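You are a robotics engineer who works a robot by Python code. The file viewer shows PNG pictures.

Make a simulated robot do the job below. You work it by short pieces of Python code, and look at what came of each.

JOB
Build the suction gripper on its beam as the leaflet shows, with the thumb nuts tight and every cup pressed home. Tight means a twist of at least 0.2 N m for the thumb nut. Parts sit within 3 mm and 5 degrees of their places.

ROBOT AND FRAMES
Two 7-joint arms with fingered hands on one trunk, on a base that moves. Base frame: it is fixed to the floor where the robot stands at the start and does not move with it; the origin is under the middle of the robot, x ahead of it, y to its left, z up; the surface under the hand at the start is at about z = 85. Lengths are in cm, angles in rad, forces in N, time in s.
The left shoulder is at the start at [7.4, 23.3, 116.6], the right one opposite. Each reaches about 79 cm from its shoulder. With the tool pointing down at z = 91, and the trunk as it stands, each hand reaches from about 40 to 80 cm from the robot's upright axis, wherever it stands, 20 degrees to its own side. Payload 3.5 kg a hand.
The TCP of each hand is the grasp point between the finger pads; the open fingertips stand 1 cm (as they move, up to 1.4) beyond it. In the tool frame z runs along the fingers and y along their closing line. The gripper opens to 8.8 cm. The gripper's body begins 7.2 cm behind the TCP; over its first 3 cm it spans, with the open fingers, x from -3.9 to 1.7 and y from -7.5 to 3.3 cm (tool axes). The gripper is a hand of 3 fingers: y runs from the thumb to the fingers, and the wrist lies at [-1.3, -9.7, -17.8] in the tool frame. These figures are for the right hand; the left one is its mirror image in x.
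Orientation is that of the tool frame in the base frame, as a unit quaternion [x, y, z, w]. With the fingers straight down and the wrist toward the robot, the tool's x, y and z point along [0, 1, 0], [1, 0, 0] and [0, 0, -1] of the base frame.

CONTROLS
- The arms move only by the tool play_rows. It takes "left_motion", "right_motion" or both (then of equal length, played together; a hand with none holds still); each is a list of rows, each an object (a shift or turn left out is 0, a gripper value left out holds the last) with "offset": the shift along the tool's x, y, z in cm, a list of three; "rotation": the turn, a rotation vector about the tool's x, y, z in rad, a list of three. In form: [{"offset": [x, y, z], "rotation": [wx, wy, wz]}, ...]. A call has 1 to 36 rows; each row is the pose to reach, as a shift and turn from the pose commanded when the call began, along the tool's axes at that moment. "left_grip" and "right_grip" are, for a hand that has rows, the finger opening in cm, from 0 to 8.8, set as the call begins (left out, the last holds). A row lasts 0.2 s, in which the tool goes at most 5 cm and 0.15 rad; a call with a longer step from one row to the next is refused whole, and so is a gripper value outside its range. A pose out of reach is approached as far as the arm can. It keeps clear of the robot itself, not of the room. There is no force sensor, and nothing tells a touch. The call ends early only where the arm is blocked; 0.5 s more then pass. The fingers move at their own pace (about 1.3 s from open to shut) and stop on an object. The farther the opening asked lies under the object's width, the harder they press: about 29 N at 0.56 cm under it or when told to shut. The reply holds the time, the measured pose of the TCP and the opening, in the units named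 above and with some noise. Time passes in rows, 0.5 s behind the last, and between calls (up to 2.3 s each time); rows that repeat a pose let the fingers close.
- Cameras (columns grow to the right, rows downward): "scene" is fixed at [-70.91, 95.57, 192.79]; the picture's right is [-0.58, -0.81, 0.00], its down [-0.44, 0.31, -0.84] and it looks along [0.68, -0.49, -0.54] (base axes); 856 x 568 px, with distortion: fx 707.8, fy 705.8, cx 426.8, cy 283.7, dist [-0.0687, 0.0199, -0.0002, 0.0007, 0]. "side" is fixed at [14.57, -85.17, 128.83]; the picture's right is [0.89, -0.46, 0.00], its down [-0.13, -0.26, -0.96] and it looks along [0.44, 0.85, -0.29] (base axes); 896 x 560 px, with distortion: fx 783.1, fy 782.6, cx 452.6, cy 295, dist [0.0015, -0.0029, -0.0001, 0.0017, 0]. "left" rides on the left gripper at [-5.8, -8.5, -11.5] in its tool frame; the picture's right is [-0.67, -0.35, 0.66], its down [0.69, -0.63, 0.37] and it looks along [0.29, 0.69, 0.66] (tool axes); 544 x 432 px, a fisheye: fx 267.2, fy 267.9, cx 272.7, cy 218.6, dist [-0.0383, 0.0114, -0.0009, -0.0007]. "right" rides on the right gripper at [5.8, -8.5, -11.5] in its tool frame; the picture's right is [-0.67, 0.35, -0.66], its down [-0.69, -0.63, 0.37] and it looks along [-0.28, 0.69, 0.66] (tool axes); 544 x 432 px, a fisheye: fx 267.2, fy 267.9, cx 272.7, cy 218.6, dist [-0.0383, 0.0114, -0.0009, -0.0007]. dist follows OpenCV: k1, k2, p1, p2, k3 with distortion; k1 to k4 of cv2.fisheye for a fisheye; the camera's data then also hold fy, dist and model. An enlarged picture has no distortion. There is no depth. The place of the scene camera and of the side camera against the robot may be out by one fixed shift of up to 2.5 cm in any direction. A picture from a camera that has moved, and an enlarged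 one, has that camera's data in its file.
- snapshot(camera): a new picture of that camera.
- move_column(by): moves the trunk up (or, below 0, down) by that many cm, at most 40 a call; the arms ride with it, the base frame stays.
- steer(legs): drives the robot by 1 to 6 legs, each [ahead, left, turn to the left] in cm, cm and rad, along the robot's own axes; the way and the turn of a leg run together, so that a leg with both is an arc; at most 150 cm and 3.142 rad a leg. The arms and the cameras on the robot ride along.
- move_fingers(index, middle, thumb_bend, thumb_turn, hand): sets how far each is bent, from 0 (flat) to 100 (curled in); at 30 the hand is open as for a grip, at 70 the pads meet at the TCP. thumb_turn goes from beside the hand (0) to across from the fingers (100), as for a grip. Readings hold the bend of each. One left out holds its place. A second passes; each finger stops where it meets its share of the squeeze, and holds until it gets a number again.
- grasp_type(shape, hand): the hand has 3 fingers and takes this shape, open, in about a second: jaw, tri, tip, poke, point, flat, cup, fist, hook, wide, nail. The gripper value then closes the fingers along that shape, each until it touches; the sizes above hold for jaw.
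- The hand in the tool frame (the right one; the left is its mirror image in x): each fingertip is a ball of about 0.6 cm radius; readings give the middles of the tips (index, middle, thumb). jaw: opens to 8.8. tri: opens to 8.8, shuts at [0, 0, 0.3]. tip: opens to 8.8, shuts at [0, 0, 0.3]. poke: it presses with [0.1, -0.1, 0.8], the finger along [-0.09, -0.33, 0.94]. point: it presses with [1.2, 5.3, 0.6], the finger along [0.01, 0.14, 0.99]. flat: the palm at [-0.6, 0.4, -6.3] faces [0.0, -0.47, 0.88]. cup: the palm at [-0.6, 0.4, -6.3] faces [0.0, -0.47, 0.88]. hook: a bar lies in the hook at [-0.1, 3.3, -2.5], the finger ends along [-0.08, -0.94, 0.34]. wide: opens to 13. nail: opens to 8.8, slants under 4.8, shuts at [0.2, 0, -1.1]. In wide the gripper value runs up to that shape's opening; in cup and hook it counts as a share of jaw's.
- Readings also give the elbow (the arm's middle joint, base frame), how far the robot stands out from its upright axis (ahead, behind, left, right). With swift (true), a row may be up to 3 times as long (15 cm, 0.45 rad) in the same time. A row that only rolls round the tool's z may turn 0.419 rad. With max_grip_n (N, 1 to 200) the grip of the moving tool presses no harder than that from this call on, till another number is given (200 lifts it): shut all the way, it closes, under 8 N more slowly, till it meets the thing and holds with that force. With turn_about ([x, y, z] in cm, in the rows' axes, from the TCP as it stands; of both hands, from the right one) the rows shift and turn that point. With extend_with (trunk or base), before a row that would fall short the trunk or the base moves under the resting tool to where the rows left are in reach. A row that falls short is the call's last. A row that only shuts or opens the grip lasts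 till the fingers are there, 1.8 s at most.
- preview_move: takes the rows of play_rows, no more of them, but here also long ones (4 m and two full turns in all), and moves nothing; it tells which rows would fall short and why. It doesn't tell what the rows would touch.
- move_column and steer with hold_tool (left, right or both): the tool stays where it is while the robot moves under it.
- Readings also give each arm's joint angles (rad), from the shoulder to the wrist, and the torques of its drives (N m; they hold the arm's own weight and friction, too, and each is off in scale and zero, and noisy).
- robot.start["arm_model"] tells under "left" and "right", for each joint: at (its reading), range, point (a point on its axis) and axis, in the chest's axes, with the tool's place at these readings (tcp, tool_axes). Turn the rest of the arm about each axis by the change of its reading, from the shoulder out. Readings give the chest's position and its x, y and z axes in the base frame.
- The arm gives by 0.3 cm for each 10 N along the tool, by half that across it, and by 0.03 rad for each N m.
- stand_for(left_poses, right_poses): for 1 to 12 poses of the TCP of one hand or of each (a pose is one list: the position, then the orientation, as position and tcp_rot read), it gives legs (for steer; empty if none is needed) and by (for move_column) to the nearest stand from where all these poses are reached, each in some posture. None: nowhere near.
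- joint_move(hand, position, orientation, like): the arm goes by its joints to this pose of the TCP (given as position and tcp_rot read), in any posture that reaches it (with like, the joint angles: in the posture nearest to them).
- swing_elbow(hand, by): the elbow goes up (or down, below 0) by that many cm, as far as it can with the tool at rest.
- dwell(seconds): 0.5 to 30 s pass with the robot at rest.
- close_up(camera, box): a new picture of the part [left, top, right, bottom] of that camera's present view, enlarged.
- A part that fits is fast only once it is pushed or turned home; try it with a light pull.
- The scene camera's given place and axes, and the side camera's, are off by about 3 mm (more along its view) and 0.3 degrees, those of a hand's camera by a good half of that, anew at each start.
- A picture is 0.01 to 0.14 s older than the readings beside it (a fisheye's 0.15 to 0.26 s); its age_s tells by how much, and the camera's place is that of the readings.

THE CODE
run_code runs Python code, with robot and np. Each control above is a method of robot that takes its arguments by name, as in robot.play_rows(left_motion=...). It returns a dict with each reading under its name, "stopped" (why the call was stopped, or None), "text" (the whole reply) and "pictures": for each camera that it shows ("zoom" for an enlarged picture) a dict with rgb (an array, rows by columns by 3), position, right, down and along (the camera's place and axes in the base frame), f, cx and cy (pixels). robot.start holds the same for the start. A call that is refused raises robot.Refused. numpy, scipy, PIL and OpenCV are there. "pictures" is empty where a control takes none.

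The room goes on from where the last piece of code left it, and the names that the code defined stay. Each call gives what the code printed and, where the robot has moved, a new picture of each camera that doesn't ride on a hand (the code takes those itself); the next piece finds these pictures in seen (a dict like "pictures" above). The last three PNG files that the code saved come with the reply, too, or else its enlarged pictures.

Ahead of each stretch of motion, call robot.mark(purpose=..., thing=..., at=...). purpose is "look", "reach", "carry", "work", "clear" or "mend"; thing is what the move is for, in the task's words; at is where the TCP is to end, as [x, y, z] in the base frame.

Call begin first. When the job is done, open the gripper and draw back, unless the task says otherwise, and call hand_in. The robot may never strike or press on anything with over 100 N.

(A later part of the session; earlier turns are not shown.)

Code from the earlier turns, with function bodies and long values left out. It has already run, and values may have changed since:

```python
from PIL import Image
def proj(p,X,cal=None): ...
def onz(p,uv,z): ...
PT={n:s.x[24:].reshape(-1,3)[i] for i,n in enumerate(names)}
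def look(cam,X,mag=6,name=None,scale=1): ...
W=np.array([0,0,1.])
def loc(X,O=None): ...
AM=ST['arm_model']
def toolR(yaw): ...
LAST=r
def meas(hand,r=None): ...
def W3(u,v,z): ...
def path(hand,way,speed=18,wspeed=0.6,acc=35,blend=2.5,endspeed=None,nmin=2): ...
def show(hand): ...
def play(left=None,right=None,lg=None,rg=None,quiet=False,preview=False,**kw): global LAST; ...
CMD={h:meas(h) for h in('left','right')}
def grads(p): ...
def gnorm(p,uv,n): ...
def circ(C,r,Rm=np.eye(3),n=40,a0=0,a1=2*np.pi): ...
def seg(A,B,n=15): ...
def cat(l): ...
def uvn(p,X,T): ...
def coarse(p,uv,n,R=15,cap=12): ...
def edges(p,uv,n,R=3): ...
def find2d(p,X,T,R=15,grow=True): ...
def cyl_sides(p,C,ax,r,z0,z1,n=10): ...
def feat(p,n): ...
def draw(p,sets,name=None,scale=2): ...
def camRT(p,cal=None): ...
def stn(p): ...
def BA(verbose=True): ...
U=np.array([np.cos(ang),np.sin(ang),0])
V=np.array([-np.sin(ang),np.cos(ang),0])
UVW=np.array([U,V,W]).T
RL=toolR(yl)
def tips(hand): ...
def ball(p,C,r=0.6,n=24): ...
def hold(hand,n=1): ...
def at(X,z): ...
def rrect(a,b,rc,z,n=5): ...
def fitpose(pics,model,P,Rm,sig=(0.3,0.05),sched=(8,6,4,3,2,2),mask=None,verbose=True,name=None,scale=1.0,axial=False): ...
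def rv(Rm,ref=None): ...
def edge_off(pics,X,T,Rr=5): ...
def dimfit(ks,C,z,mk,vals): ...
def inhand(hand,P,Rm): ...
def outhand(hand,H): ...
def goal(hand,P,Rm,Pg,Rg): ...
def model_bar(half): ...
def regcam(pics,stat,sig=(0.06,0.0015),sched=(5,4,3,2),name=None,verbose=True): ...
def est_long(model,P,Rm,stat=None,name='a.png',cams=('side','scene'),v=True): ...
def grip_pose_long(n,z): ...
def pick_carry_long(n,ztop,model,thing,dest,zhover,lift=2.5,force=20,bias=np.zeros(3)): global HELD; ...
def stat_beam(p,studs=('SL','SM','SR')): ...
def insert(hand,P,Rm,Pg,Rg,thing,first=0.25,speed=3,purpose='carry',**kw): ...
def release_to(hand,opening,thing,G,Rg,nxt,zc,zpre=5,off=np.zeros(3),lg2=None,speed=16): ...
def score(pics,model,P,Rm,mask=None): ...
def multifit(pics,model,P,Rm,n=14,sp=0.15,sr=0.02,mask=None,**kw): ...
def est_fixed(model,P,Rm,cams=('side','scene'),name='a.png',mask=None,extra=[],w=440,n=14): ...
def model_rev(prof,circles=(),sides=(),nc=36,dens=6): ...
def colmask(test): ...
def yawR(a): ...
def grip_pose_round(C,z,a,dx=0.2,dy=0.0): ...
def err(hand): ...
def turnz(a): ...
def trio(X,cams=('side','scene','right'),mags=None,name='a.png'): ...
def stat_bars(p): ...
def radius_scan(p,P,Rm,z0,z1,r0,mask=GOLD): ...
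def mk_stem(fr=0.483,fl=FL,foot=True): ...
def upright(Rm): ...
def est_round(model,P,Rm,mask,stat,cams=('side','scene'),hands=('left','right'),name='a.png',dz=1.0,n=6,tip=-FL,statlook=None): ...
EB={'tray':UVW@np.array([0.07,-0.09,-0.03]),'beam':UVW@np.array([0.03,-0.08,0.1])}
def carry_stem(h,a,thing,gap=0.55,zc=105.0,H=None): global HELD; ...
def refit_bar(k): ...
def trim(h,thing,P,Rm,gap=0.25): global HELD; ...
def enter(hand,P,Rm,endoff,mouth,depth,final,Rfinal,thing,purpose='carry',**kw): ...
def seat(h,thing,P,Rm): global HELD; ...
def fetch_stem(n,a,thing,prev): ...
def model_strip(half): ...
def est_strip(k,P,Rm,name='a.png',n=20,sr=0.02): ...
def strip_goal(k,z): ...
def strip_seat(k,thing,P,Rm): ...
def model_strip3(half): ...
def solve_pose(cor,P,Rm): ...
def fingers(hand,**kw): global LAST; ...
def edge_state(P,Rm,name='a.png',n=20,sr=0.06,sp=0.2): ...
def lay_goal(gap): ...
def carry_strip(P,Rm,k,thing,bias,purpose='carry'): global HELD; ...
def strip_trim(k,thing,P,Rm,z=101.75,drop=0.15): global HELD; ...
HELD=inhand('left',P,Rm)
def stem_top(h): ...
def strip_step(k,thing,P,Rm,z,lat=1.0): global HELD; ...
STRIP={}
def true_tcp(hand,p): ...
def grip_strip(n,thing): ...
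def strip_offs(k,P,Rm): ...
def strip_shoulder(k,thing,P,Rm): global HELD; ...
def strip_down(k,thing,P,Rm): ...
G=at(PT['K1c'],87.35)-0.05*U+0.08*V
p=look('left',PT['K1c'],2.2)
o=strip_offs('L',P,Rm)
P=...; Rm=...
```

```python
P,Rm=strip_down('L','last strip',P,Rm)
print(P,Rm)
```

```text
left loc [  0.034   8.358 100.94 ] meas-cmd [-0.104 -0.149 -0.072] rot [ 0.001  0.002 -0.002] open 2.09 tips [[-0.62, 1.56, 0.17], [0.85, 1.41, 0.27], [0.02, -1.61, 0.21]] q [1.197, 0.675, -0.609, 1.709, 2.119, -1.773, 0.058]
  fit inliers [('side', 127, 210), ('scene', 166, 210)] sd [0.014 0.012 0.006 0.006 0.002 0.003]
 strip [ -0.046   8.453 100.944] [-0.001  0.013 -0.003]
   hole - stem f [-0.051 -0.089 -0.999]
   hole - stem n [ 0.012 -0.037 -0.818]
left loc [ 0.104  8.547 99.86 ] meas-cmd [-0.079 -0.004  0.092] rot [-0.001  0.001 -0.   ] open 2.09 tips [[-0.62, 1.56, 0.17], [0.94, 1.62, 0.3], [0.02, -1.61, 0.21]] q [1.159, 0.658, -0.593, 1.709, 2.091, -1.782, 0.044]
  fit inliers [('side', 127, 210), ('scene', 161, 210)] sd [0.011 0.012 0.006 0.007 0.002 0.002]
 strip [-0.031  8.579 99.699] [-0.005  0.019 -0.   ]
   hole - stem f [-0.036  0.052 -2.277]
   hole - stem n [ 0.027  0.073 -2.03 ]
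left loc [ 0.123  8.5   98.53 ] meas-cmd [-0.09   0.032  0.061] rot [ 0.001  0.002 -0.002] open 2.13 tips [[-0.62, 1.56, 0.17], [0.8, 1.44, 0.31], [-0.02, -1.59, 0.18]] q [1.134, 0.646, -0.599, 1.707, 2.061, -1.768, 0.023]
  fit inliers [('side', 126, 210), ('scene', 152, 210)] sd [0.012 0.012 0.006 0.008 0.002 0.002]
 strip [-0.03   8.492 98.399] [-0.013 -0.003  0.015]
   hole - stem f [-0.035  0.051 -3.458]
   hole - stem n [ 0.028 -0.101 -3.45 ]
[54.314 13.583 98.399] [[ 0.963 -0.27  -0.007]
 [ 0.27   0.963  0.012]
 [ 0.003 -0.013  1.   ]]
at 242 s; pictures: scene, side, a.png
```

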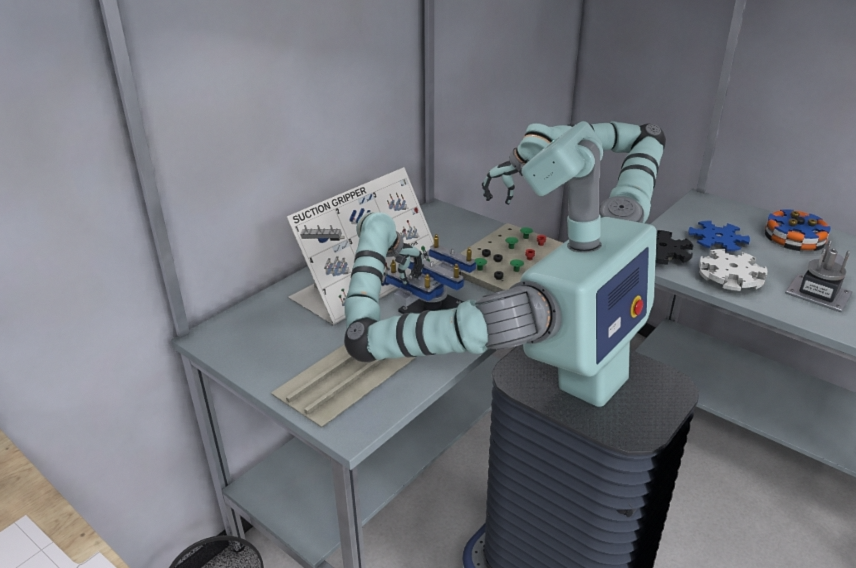

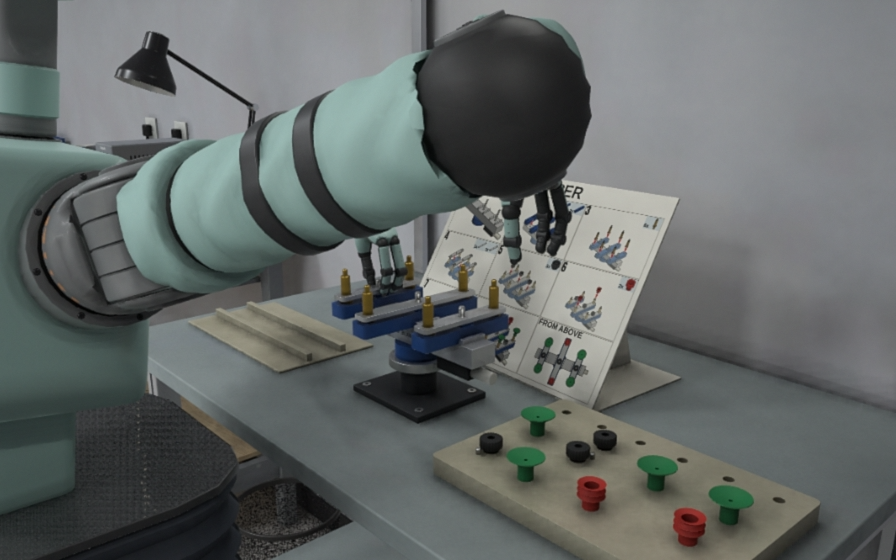

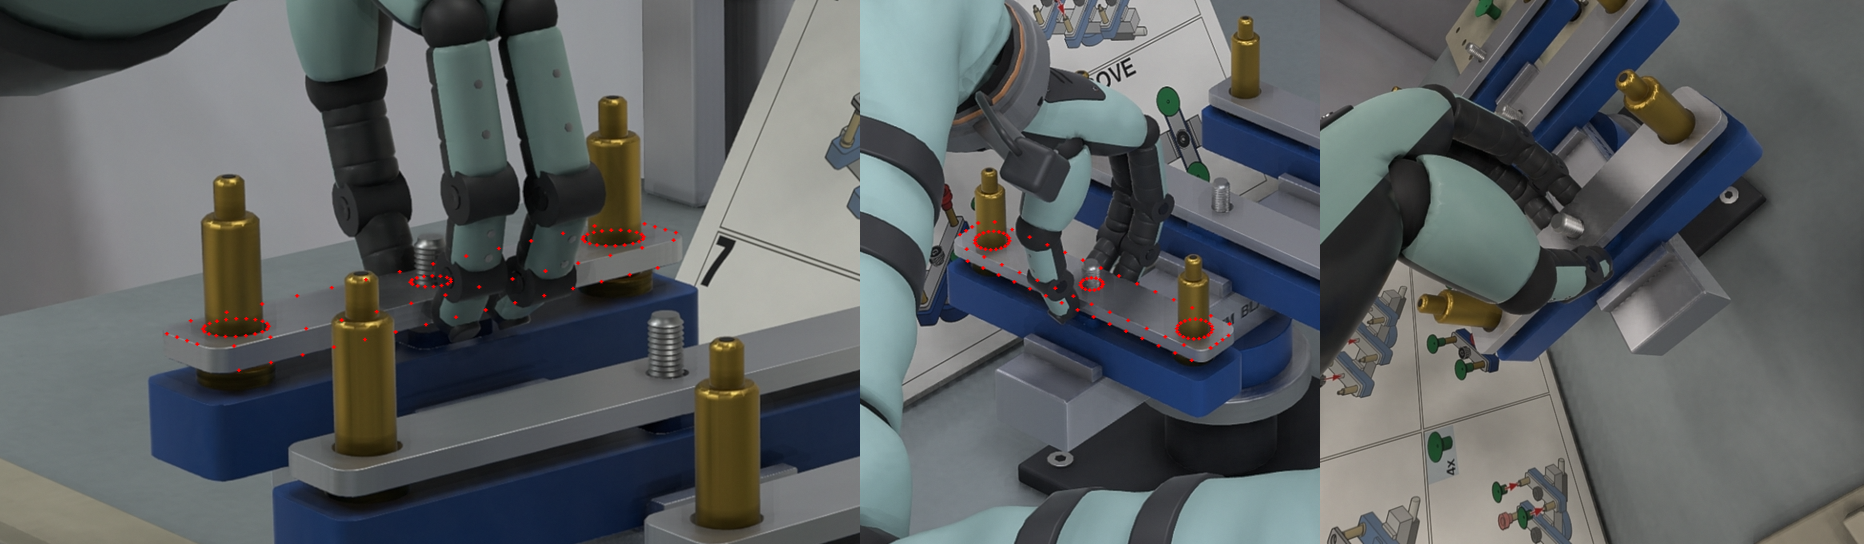

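```python
import inspect
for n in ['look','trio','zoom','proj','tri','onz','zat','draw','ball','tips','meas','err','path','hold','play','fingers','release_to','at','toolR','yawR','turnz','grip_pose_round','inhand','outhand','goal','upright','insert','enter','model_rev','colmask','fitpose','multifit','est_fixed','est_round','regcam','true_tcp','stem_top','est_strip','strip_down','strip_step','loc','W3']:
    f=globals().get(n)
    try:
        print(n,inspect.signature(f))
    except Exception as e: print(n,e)
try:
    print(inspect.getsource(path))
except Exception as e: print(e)
print(CMD, RL, yawR(0.0), EB)
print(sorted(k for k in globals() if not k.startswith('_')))
```

```text
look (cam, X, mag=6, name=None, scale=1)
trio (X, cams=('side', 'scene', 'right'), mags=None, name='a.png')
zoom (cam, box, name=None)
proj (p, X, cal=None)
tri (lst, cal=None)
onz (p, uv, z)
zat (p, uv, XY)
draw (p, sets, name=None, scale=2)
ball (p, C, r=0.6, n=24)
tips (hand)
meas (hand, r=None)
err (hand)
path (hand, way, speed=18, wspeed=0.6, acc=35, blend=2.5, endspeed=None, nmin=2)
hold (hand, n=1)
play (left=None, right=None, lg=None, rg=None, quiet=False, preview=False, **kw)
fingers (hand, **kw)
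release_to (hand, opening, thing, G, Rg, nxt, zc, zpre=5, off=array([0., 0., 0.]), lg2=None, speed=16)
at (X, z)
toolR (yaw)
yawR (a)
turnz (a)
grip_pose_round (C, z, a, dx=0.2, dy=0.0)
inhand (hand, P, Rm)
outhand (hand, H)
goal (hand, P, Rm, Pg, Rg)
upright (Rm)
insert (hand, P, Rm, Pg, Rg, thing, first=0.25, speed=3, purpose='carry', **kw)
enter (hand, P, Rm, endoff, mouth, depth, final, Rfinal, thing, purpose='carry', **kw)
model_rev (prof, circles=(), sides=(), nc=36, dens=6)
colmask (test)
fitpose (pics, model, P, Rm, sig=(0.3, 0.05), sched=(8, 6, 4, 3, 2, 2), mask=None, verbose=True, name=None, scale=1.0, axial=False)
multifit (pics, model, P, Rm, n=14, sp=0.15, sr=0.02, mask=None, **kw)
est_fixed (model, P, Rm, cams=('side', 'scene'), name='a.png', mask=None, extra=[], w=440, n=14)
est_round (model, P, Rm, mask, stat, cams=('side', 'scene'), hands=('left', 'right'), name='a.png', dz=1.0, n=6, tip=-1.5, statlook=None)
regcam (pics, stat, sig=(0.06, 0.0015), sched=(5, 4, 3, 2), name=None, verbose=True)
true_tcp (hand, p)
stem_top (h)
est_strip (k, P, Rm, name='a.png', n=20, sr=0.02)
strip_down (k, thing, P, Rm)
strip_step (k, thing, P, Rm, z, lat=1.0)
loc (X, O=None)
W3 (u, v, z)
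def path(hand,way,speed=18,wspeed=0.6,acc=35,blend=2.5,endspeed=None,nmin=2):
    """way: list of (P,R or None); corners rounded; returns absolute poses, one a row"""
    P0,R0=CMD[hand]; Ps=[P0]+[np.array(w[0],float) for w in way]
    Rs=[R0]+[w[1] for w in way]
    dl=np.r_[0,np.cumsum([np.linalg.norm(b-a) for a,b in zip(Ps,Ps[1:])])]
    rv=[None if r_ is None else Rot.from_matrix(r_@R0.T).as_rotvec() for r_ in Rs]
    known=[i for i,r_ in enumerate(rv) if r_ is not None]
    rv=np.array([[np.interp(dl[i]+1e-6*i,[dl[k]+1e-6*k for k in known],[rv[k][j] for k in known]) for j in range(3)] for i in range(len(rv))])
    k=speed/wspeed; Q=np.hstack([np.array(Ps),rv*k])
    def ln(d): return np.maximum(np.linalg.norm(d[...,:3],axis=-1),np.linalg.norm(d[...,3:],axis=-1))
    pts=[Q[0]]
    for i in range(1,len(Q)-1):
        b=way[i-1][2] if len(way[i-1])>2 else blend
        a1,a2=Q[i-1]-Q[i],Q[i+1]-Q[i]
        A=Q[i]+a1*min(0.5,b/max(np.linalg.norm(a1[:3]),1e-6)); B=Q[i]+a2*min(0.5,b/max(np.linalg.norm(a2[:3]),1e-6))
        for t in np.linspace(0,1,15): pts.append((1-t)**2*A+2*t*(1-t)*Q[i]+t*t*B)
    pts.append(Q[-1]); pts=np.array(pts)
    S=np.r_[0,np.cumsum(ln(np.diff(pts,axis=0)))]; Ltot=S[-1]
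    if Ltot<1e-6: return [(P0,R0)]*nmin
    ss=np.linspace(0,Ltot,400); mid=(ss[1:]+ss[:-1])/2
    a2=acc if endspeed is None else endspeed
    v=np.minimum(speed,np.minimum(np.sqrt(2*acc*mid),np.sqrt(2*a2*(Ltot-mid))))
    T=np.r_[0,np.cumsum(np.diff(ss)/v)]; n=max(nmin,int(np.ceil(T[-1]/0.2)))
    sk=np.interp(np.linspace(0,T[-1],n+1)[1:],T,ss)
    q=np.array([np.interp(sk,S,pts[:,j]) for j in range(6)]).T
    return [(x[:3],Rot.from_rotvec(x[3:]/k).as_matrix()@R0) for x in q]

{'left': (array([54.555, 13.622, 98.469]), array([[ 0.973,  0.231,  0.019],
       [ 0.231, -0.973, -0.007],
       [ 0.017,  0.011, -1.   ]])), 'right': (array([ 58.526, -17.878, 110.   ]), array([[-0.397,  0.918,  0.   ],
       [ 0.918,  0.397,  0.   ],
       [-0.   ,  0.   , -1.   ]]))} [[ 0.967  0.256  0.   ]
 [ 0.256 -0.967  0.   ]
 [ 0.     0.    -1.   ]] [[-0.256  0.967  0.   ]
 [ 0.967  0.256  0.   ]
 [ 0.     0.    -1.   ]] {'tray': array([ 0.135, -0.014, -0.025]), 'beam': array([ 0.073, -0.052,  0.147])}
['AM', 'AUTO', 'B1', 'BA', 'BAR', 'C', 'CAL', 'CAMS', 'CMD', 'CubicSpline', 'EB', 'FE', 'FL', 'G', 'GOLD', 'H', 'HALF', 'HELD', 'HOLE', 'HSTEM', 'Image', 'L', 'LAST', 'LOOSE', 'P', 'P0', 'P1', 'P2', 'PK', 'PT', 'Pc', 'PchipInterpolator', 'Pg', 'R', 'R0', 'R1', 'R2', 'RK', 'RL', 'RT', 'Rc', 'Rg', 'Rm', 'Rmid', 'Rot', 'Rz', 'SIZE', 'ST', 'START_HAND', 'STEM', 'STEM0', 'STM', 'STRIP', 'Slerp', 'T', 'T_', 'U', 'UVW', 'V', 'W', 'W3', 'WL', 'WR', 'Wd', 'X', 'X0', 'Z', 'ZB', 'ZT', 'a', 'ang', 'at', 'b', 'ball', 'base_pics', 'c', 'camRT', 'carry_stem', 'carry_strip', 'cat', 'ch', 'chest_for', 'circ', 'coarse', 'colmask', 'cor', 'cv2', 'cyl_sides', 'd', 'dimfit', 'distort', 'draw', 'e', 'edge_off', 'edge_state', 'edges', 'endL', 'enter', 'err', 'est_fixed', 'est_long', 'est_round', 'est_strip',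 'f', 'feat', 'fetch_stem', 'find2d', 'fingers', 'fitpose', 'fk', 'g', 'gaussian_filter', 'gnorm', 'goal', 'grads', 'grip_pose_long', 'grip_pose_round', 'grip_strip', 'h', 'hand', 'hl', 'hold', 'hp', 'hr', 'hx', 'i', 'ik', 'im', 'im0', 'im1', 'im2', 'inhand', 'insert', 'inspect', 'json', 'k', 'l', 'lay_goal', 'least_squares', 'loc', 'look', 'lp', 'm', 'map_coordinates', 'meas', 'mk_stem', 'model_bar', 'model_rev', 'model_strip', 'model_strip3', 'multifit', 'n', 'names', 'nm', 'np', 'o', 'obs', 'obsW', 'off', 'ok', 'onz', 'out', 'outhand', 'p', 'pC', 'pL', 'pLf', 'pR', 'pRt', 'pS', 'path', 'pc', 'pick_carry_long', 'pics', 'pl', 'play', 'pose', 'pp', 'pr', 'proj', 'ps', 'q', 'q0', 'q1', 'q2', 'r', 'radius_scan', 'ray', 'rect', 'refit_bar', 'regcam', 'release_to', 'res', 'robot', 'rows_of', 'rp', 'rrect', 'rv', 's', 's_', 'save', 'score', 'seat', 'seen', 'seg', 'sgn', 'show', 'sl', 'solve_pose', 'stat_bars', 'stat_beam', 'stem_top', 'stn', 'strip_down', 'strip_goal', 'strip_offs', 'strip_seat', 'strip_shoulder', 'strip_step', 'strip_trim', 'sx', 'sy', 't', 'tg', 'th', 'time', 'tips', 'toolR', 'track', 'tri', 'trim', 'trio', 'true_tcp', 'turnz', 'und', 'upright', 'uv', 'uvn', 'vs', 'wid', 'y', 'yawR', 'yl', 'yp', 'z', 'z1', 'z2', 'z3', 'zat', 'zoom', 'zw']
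at 242 s; pictures: none, as the robot has not moved
```

```python
c=CMD['left'][0]
Pp=W3(0,36,103)
pp=path('left',[(at(c,106),CMD['left'][1],3),(at(W3(0,20,0),107),None,6),(Pp,RL)],speed=16,acc=25)
play(left=pp,preview=True)
robot.mark(purpose='clear',thing='last keeper strip',at=Pp.tolist())
play(left=hold('left'),lg=3.6,quiet=True)
play(left=pp)
P,Rm=est_strip('L',W3(0,8.5,98.15),UVW)
print(loc(P))
look('side',PT['N1'],6,'b.png');look('right',(PT['N1']+PT['N2'])/2,3,'c.png')
```

```text
14 rows: every row is in reach
left fingertips at the last pose, as now bent (base frame): [[47.1, 38.4, 102.8], [48.5, 38.9, 102.7], [46.8, 41.6, 102.8]]
left loc [ -0.104  36.043 102.92 ] meas-cmd [-0.104  0.043 -0.08 ] rot [-0.004 -0.003 -0.008] open 3.61 tips [[-0.51, 2.45, 0.31], [0.89, 2.38, 0.35], [-0.03, -2.41, 0.18]] q [0.899, 1.197, -0.297, 1.548, 2.646, -2.089, -0.326]
  fit inliers [('side', 148, 210), ('scene', 166, 210)] sd [0.011 0.011 0.006 0.007 0.002 0.002]
 strip [ 0.014  8.475 98.155] [-0.002  0.     0.014]
   hole - stem f [ 0.009  0.026 -3.721]
   hole - stem n [ 0.072 -0.109 -3.674]
[ 0.014  8.475 98.155]
at 247 s; pictures: scene, side, a.png, b.png, c.png
```

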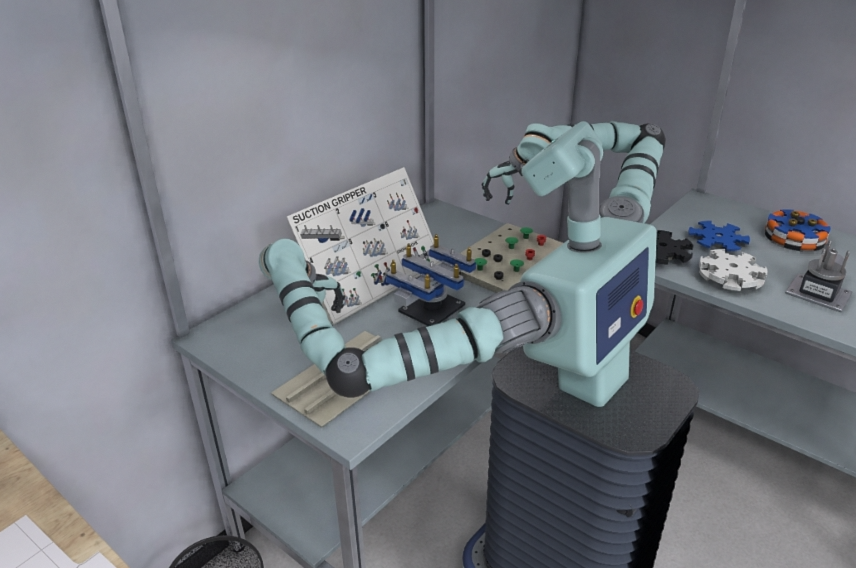

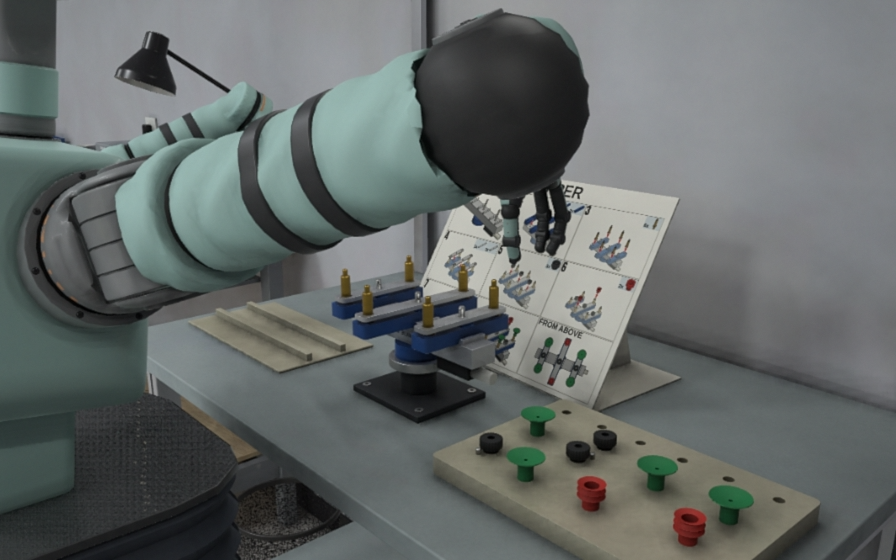

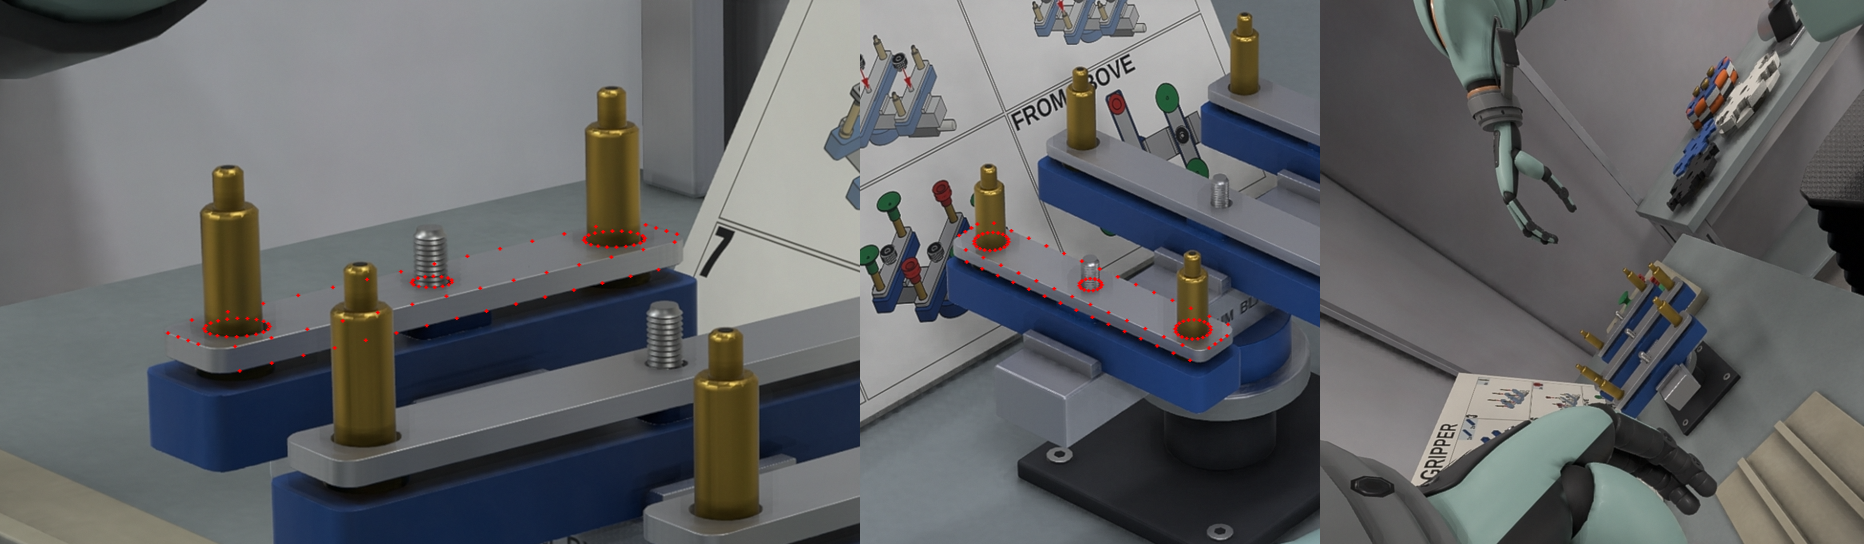

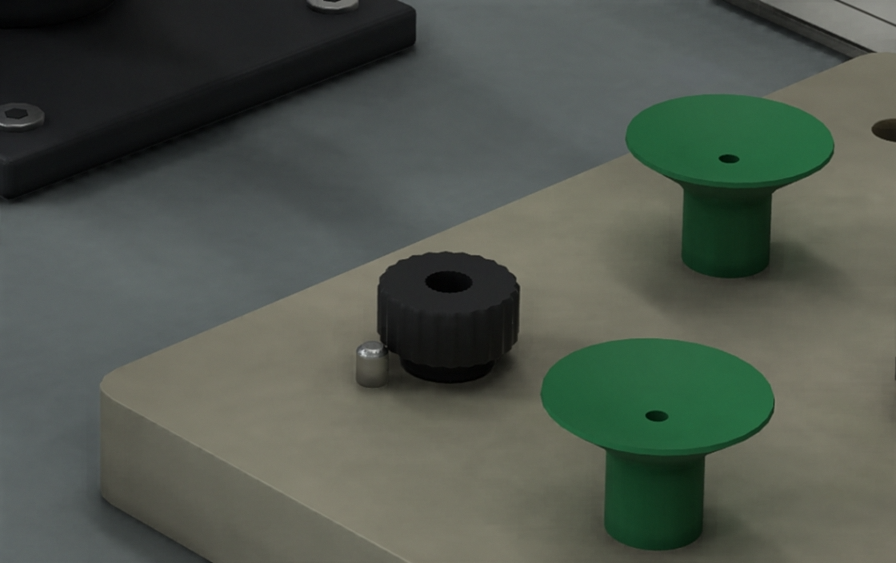

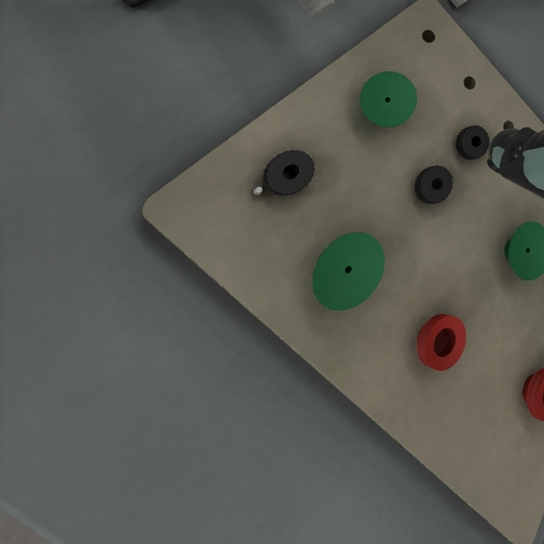

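```python
def mk_nut(H=1.6,hh=0.55,r=1.3,rh=0.85):
    return model_rev([(0,rh),(hh,rh),(hh+.001,r),(H,r)],[(H,r-0.04),(H,0.43),(hh,r-0.04),(0,rh)],[(hh+.1,H-.1,r),(0.05,hh-.05,rh)],dens=9)
NUT=mk_nut()
BLACK=colmask(lambda h,s,v:v<0.27)
ims=[]
NP={}
for n in ['N1','N2','N3']:
    P=at(PT[n],87.06)
    fx=[look('side',P+W*.8,6),look('scene',P+W*.8,6),look('right',P+W*.8,6)]
    P1,R1=fitpose(fx[:2],NUT,P,UVW,mask=BLACK,sig=(0.3,0.01),sched=(6,4,3,2,2)); print(n,loc(P1),P1-P,rv(R1))
    NP[n]=P1
    row=[]
    for p in fx:
        s=2.0 if p['cam']=='scene' else 1.5
        im=draw(p,[(proj(p,NUT(R1.T@(camRT(p)[1]-P1))[0]@R1.T+P1)[::2],(255,0,0))],None,s); c=(proj(p,P1+W*.8)*s).astype(int); row.append(im[c[1]-170:c[1]+170,c[0]-220:c[0]+220])
    ims.append(np.hstack(row))
Image.fromarray(np.vstack(ims)).save('a.png')
trio(meas('right')[0]+W*2,cams=('side','scene','left'),name='b.png')
```

```text
fit inliers [('side', 82, 112), ('scene', 95, 108)] sd [0.013 0.016 0.01  0.007 0.008 0.01 ]
N1 [ -6.924 -20.872  87.04 ] [-0.007 -0.01  -0.02 ] [-0.001  0.002 -0.   ]
  fit inliers [('side', 77, 112), ('scene', 96, 110)] sd [0.014 0.016 0.01  0.007 0.007 0.01 ]
N2 [ -1.31  -28.522  87.049] [-0.01  -0.016 -0.011] [ 0.     0.001 -0.   ]
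  fit inliers [('side', 73, 112), ('scene', 97, 110)] sd [0.015 0.016 0.01  0.008 0.007 0.01 ]
N3 [  3.067 -28.77   87.04 ] [-0.009 -0.011 -0.02 ] [-0.  0.  0.]
at 247 s; pictures: a.png, b.png
```

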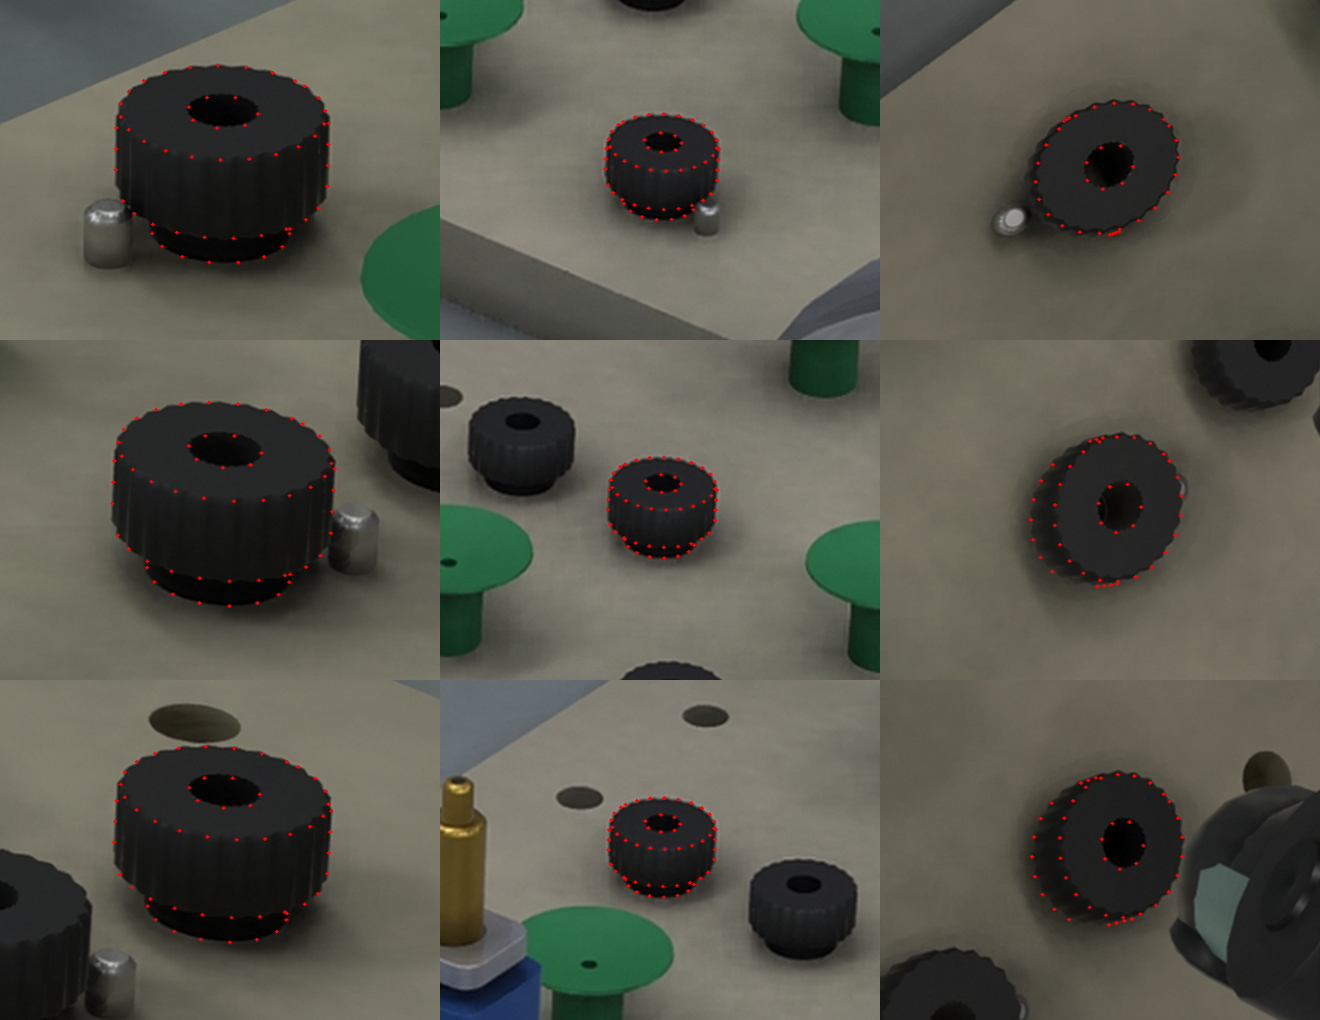

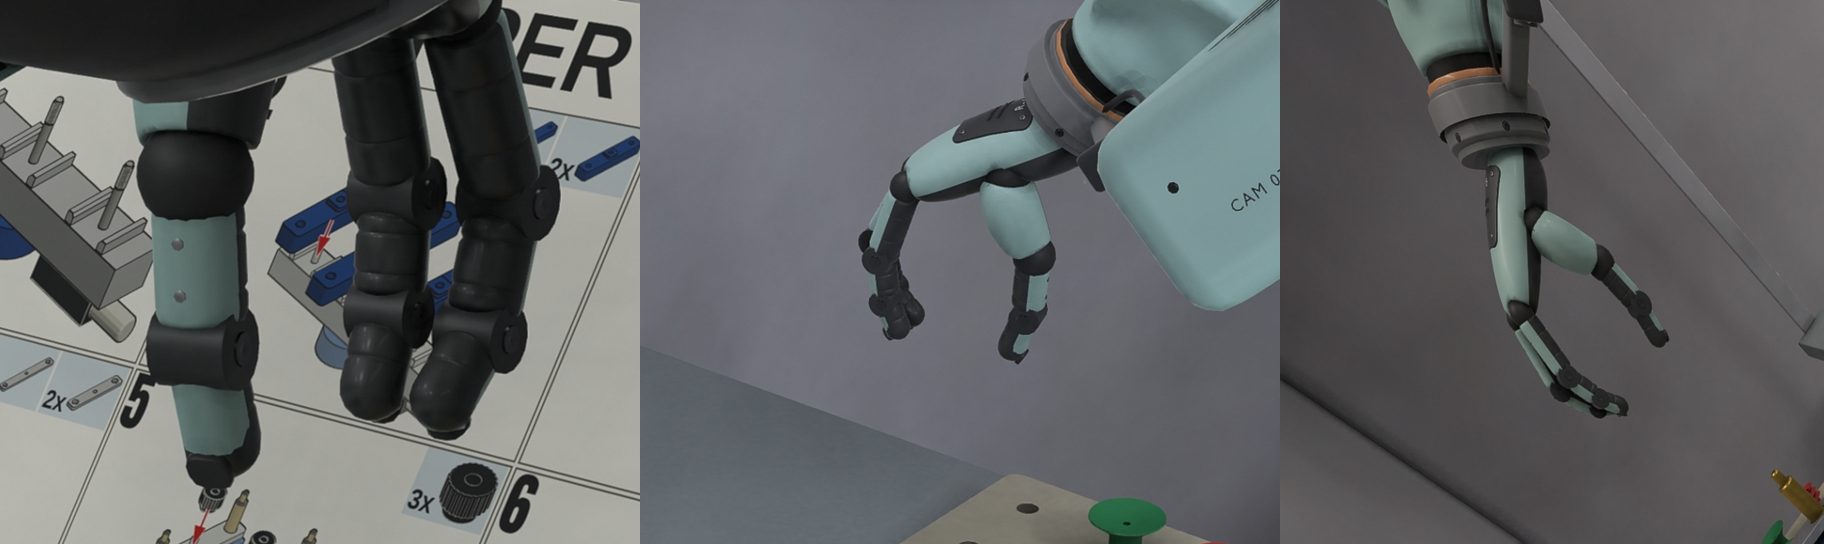

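```python
for n,o in(('N1',(-112,87)),('N2',(134,53))):
    p=look('side',NP[n]+W*.8,6); X=onz(p,proj(p,NP[n]+W*.8)+np.array(o)/1.5,87.05); d=(X-NP[n])@UVW; print(n,d,np.degrees(np.arctan2(d[1],d[0])))
print(LAST['text'])
sv=CMD['right']
for k in 'LMR':
  for a0 in (0.9,0.6):
    S=at(PT['S'+k],100.5)
    pp=[(at(S,108),yawR(a0)),(S,yawR(a0))]+[(S,yawR(a0-0.4*i)) for i in range(1,17)]
    print(k,a0); play(right=pp,preview=True)
```

```text
N1 [-1.533  0.374  0.01 ] 166.28877836073144
N2 [ 1.366 -0.994  0.001] -36.04345353070426
clock: 247.1
left_position: [47.2, 40.2, 102.92]
left_tcp_rot: [0.992, 0.125, 0.002, 0.002]
left_opening: 3.61
left_shape: jaw
left_bend: [54.0, 54.0, 54.0, 100.0]
left_fingertips: [[-0.51, 2.45, 0.31], [0.89, 2.38, 0.35], [-0.03, -2.41, 0.18]]
left_joint angles: [0.899, 1.197, -0.297, 1.548, 2.646, -2.089, -0.326]
left_joint torques: [10.89, 8.03, 5.96, -0.33, 0.41, 0.39, 0.14]
left_elbow: [19.04, 50.28, 109.93]
right_position: [58.7, -17.85, 109.88]
right_tcp_rot: [0.546, 0.838, 0.0, -0.003]
right_opening: 4.18
right_shape: jaw
right_bend: [51.0, 51.0, 50.0, 100.0]
right_fingertips: [[0.5, 2.72, 0.4], [-0.97, 2.72, 0.32], [0.02, -2.91, 0.16]]
right_joint angles: [1.82, 1.751, -1.349, 2.264, -1.997, 1.33, -2.655]
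right_joint torques: [6.55, 1.28, 4.98, -3.09, -0.24, -0.32, -0.01]
right_elbow: [36.17, -48.36, 126.52]
left joints allow a turn about the tool's z of: [0.175, -2.618]
trunk travel left (down, up): [-22.5, 23.0]
robot x, y, heading: [9.07, -3.01, 0.257]
stands out: [54.5, 26.1, 55.9, 58.2]
chest position: [10.54, -2.47, 114.97]
chest axes: [[0.9574, 0.2517, -0.1418], [-0.2543, 0.9671, -0.0002], [0.1371, 0.0362, 0.9899]]
L 0.9
18 rows: right hand would fall short: row 10, 11, 12, 13, 14, 15, 16, 17 (row 10: the arm would meet the robot's body; short by 0.0 cm and 0.192 rad; another posture of the arm reaches the last pose; with extend_with the robot looks for a place from which the rows are in reach)
right fingertips at the last pose, as now bent (base frame): [[55.3, 16.2, 100.2], [56.5, 15.4, 100.3], [53.0, 11.1, 100.4]]
L 0.6
18 rows: right hand would fall short: row 10, 11, 12, 13, 14, 15, 16 (row 10: the arm would meet the robot's body; short by 0.0 cm and 0.436 rad; another posture of the arm reaches the last pose; with extend_with the robot looks for a place from which the rows are in reach)
right fingertips at the last pose, as now bent (base frame): [[56.0, 15.8, 100.2], [57.0, 14.7, 100.3], [52.3, 11.7, 100.4]]
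M 0.9
18 rows: right hand would fall short: row 12, 13, 14, 15, 16, 17 (row 12: joint 7 at its end (1 is at the shoulder); short by 0.1 cm and 2.164 rad; another posture of the arm reaches the last pose; with extend_with the robot looks for a place from which the rows are in reach)
right fingertips at the last pose, as now bent (base frame): [[57.5, 7.9, 100.2], [58.7, 7.2, 100.3], [55.2, 2.9, 100.4]]
M 0.6
18 rows: right hand would fall short: row 11, 12, 13, 14, 15, 16, 17 (row 11: joint 7 at its end (1 is at the shoulder); short by 0.3 cm and 2.251 rad; another posture of the arm reaches the last pose; with extend_with the robot looks for a place from which the rows are in reach)
right fingertips at the last pose, as now bent (base frame): [[58.2, 7.5, 100.2], [59.2, 6.5, 100.3], [54.5, 3.5, 100.4]]
R 0.9
18 rows: right hand would fall short: row 1, 2, 12, 13, 14, 15, 16, 17, 18 (row 1: joint 7 at its end (1 is at the shoulder); short by 2.8 cm and 0.157 rad; another posture of the arm reaches the last pose; with extend_with the robot looks for a place from which the rows are in reach)
right fingertips at the last pose, as now bent (base frame): [[59.7, -0.3, 100.2], [60.9, -1.0, 100.3], [57.4, -5.3, 100.4]]
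R 0.6
18 rows: right hand would fall short: row 11, 12, 13, 14, 15, 16, 17 (row 11: joint 7 at its end (1 is at the shoulder); short by 0.1 cm and 2.391 rad; another posture of the arm reaches the last pose; with extend_with the robot looks for a place from which the rows are in reach)
right fingertips at the last pose, as now bent (base frame): [[60.4, -0.7, 100.2], [61.4, -1.7, 100.3], [56.7, -4.8, 100.4]]
at 247 s; pictures: scene, side, 758_zoom.png, 759_zoom.png
```

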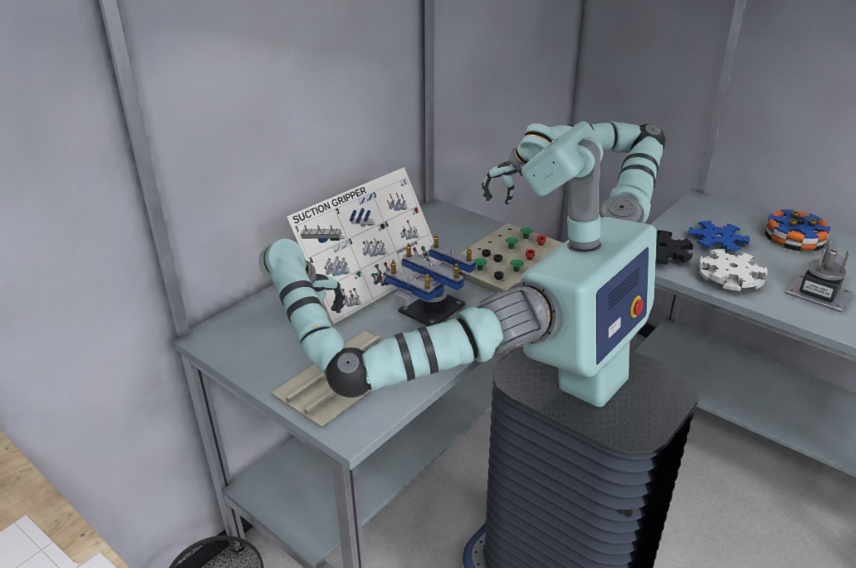

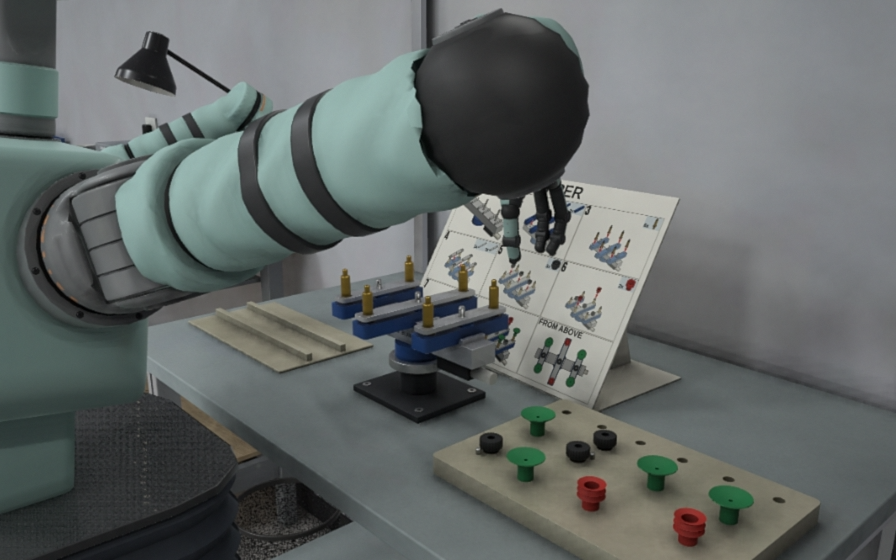

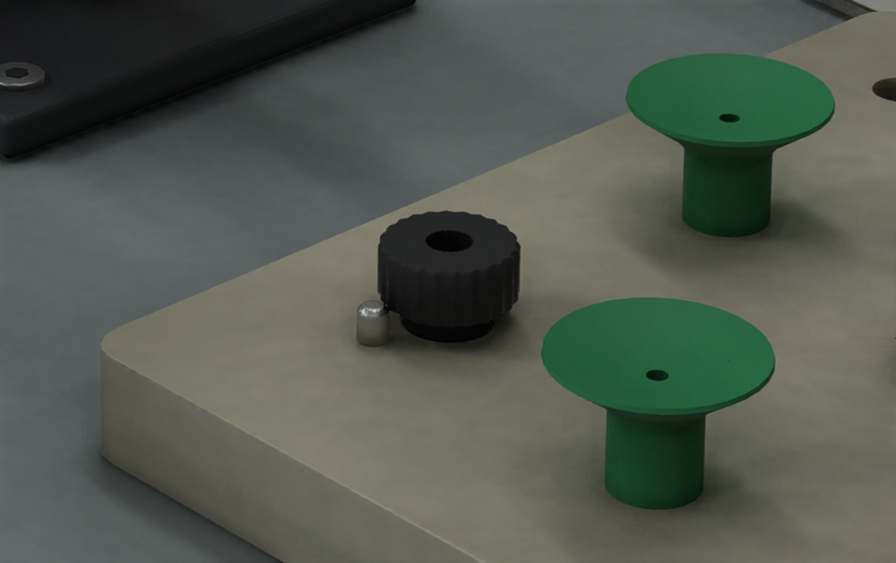

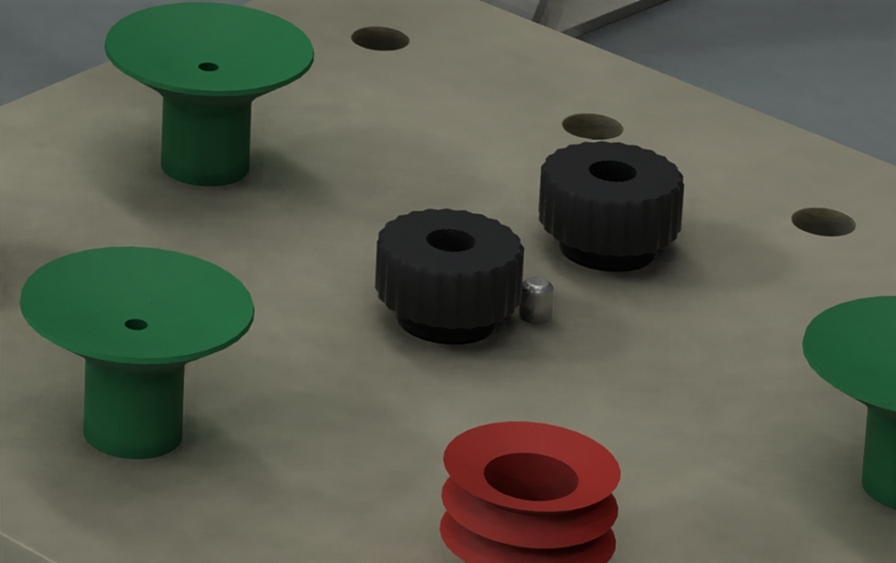

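```python
for a in (0.35,0.25,0.15):
    G,Rg=grip_pose_round(NP['N1'],88.5,a,dx=0.1,dy=-0.03)
    pp=path('right',[(G+[0,0,5],Rg,3),(G,Rg)],speed=16,acc=30,endspeed=12)
    print(a); play(right=pp,preview=True)
print(AM['right']['range'])
```

```text
0.35
12 rows: every row is in reach
right fingertips at the last pose, as now bent (base frame): [[57.1, -14.5, 88.2], [57.9, -15.7, 88.3], [52.9, -18.1, 88.4]]
0.25
12 rows: every row is in reach
right fingertips at the last pose, as now bent (base frame): [[57.3, -14.7, 88.2], [58.0, -16.0, 88.3], [52.7, -17.9, 88.4]]
0.15
12 rows: every row is in reach
right fingertips at the last pose, as now bent (base frame): [[57.5, -15.0, 88.2], [58.0, -16.2, 88.2], [52.6, -17.6, 88.4]]
[[-1.15192, 2.96706], [-0.40143, 2.56563], [-2.56563, 2.56563], [0.03491, 2.51327], [-2.86234, 2.86234], [-2.86234, 2.86234], [-3.00197, 3.00197]]
at 247 s; pictures: scene, side
```

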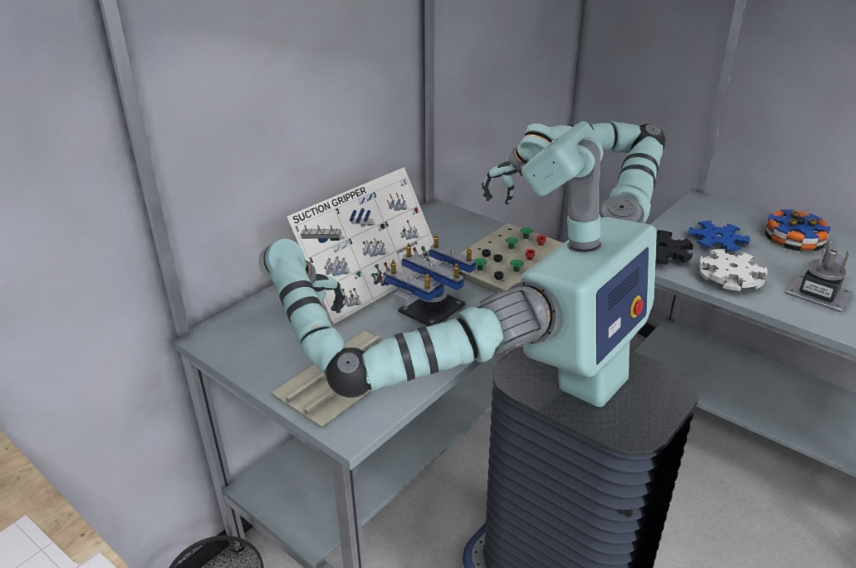

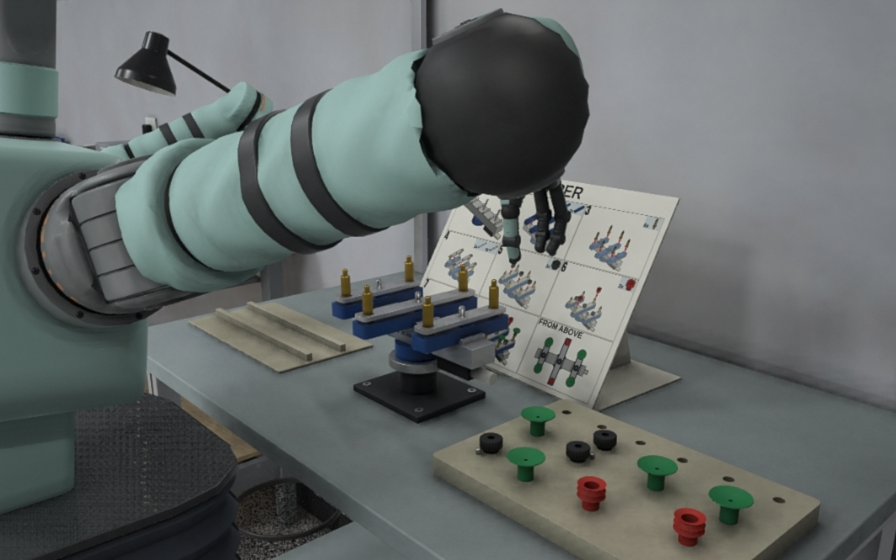

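```python
G,Rg=grip_pose_round(NP['N1'],88.45,0.3,dx=0.1,dy=-0.03)
Gc=G-EB['tray']
pp=path('right',[(Gc+[0,0,5],Rg,3),(Gc,Rg)],speed=16,acc=30,endspeed=12)
robot.mark(purpose='reach',thing='first thumb nut',at=G.tolist())
play(right=pp,rg=3.5)
print((meas('right')[0]-G)@UVW,[ (t-NP['N1'])@UVW for t in tips('right')])
trio(NP['N1']+W*1.5)
```

```text
right loc [ -7.108 -20.805  88.57 ] meas-cmd [ 0.001 -0.068  0.095] rot [0.001 0.004 0.   ] open 3.56 tips [[0.47, 2.32, 0.25], [-0.88, 2.37, 0.26], [0.07, -2.38, 0.22]] q [1.321, 1.58, -1.585, 2.4, -2.742, 0.922, -2.117]
[-0.126 -0.019  0.12 ] [array([1.892, 1.202, 1.273]), array([ 2.339, -0.072,  1.259]), array([-2.479, -0.569,  1.319])]
at 250 s; pictures: scene, side, a.png
```

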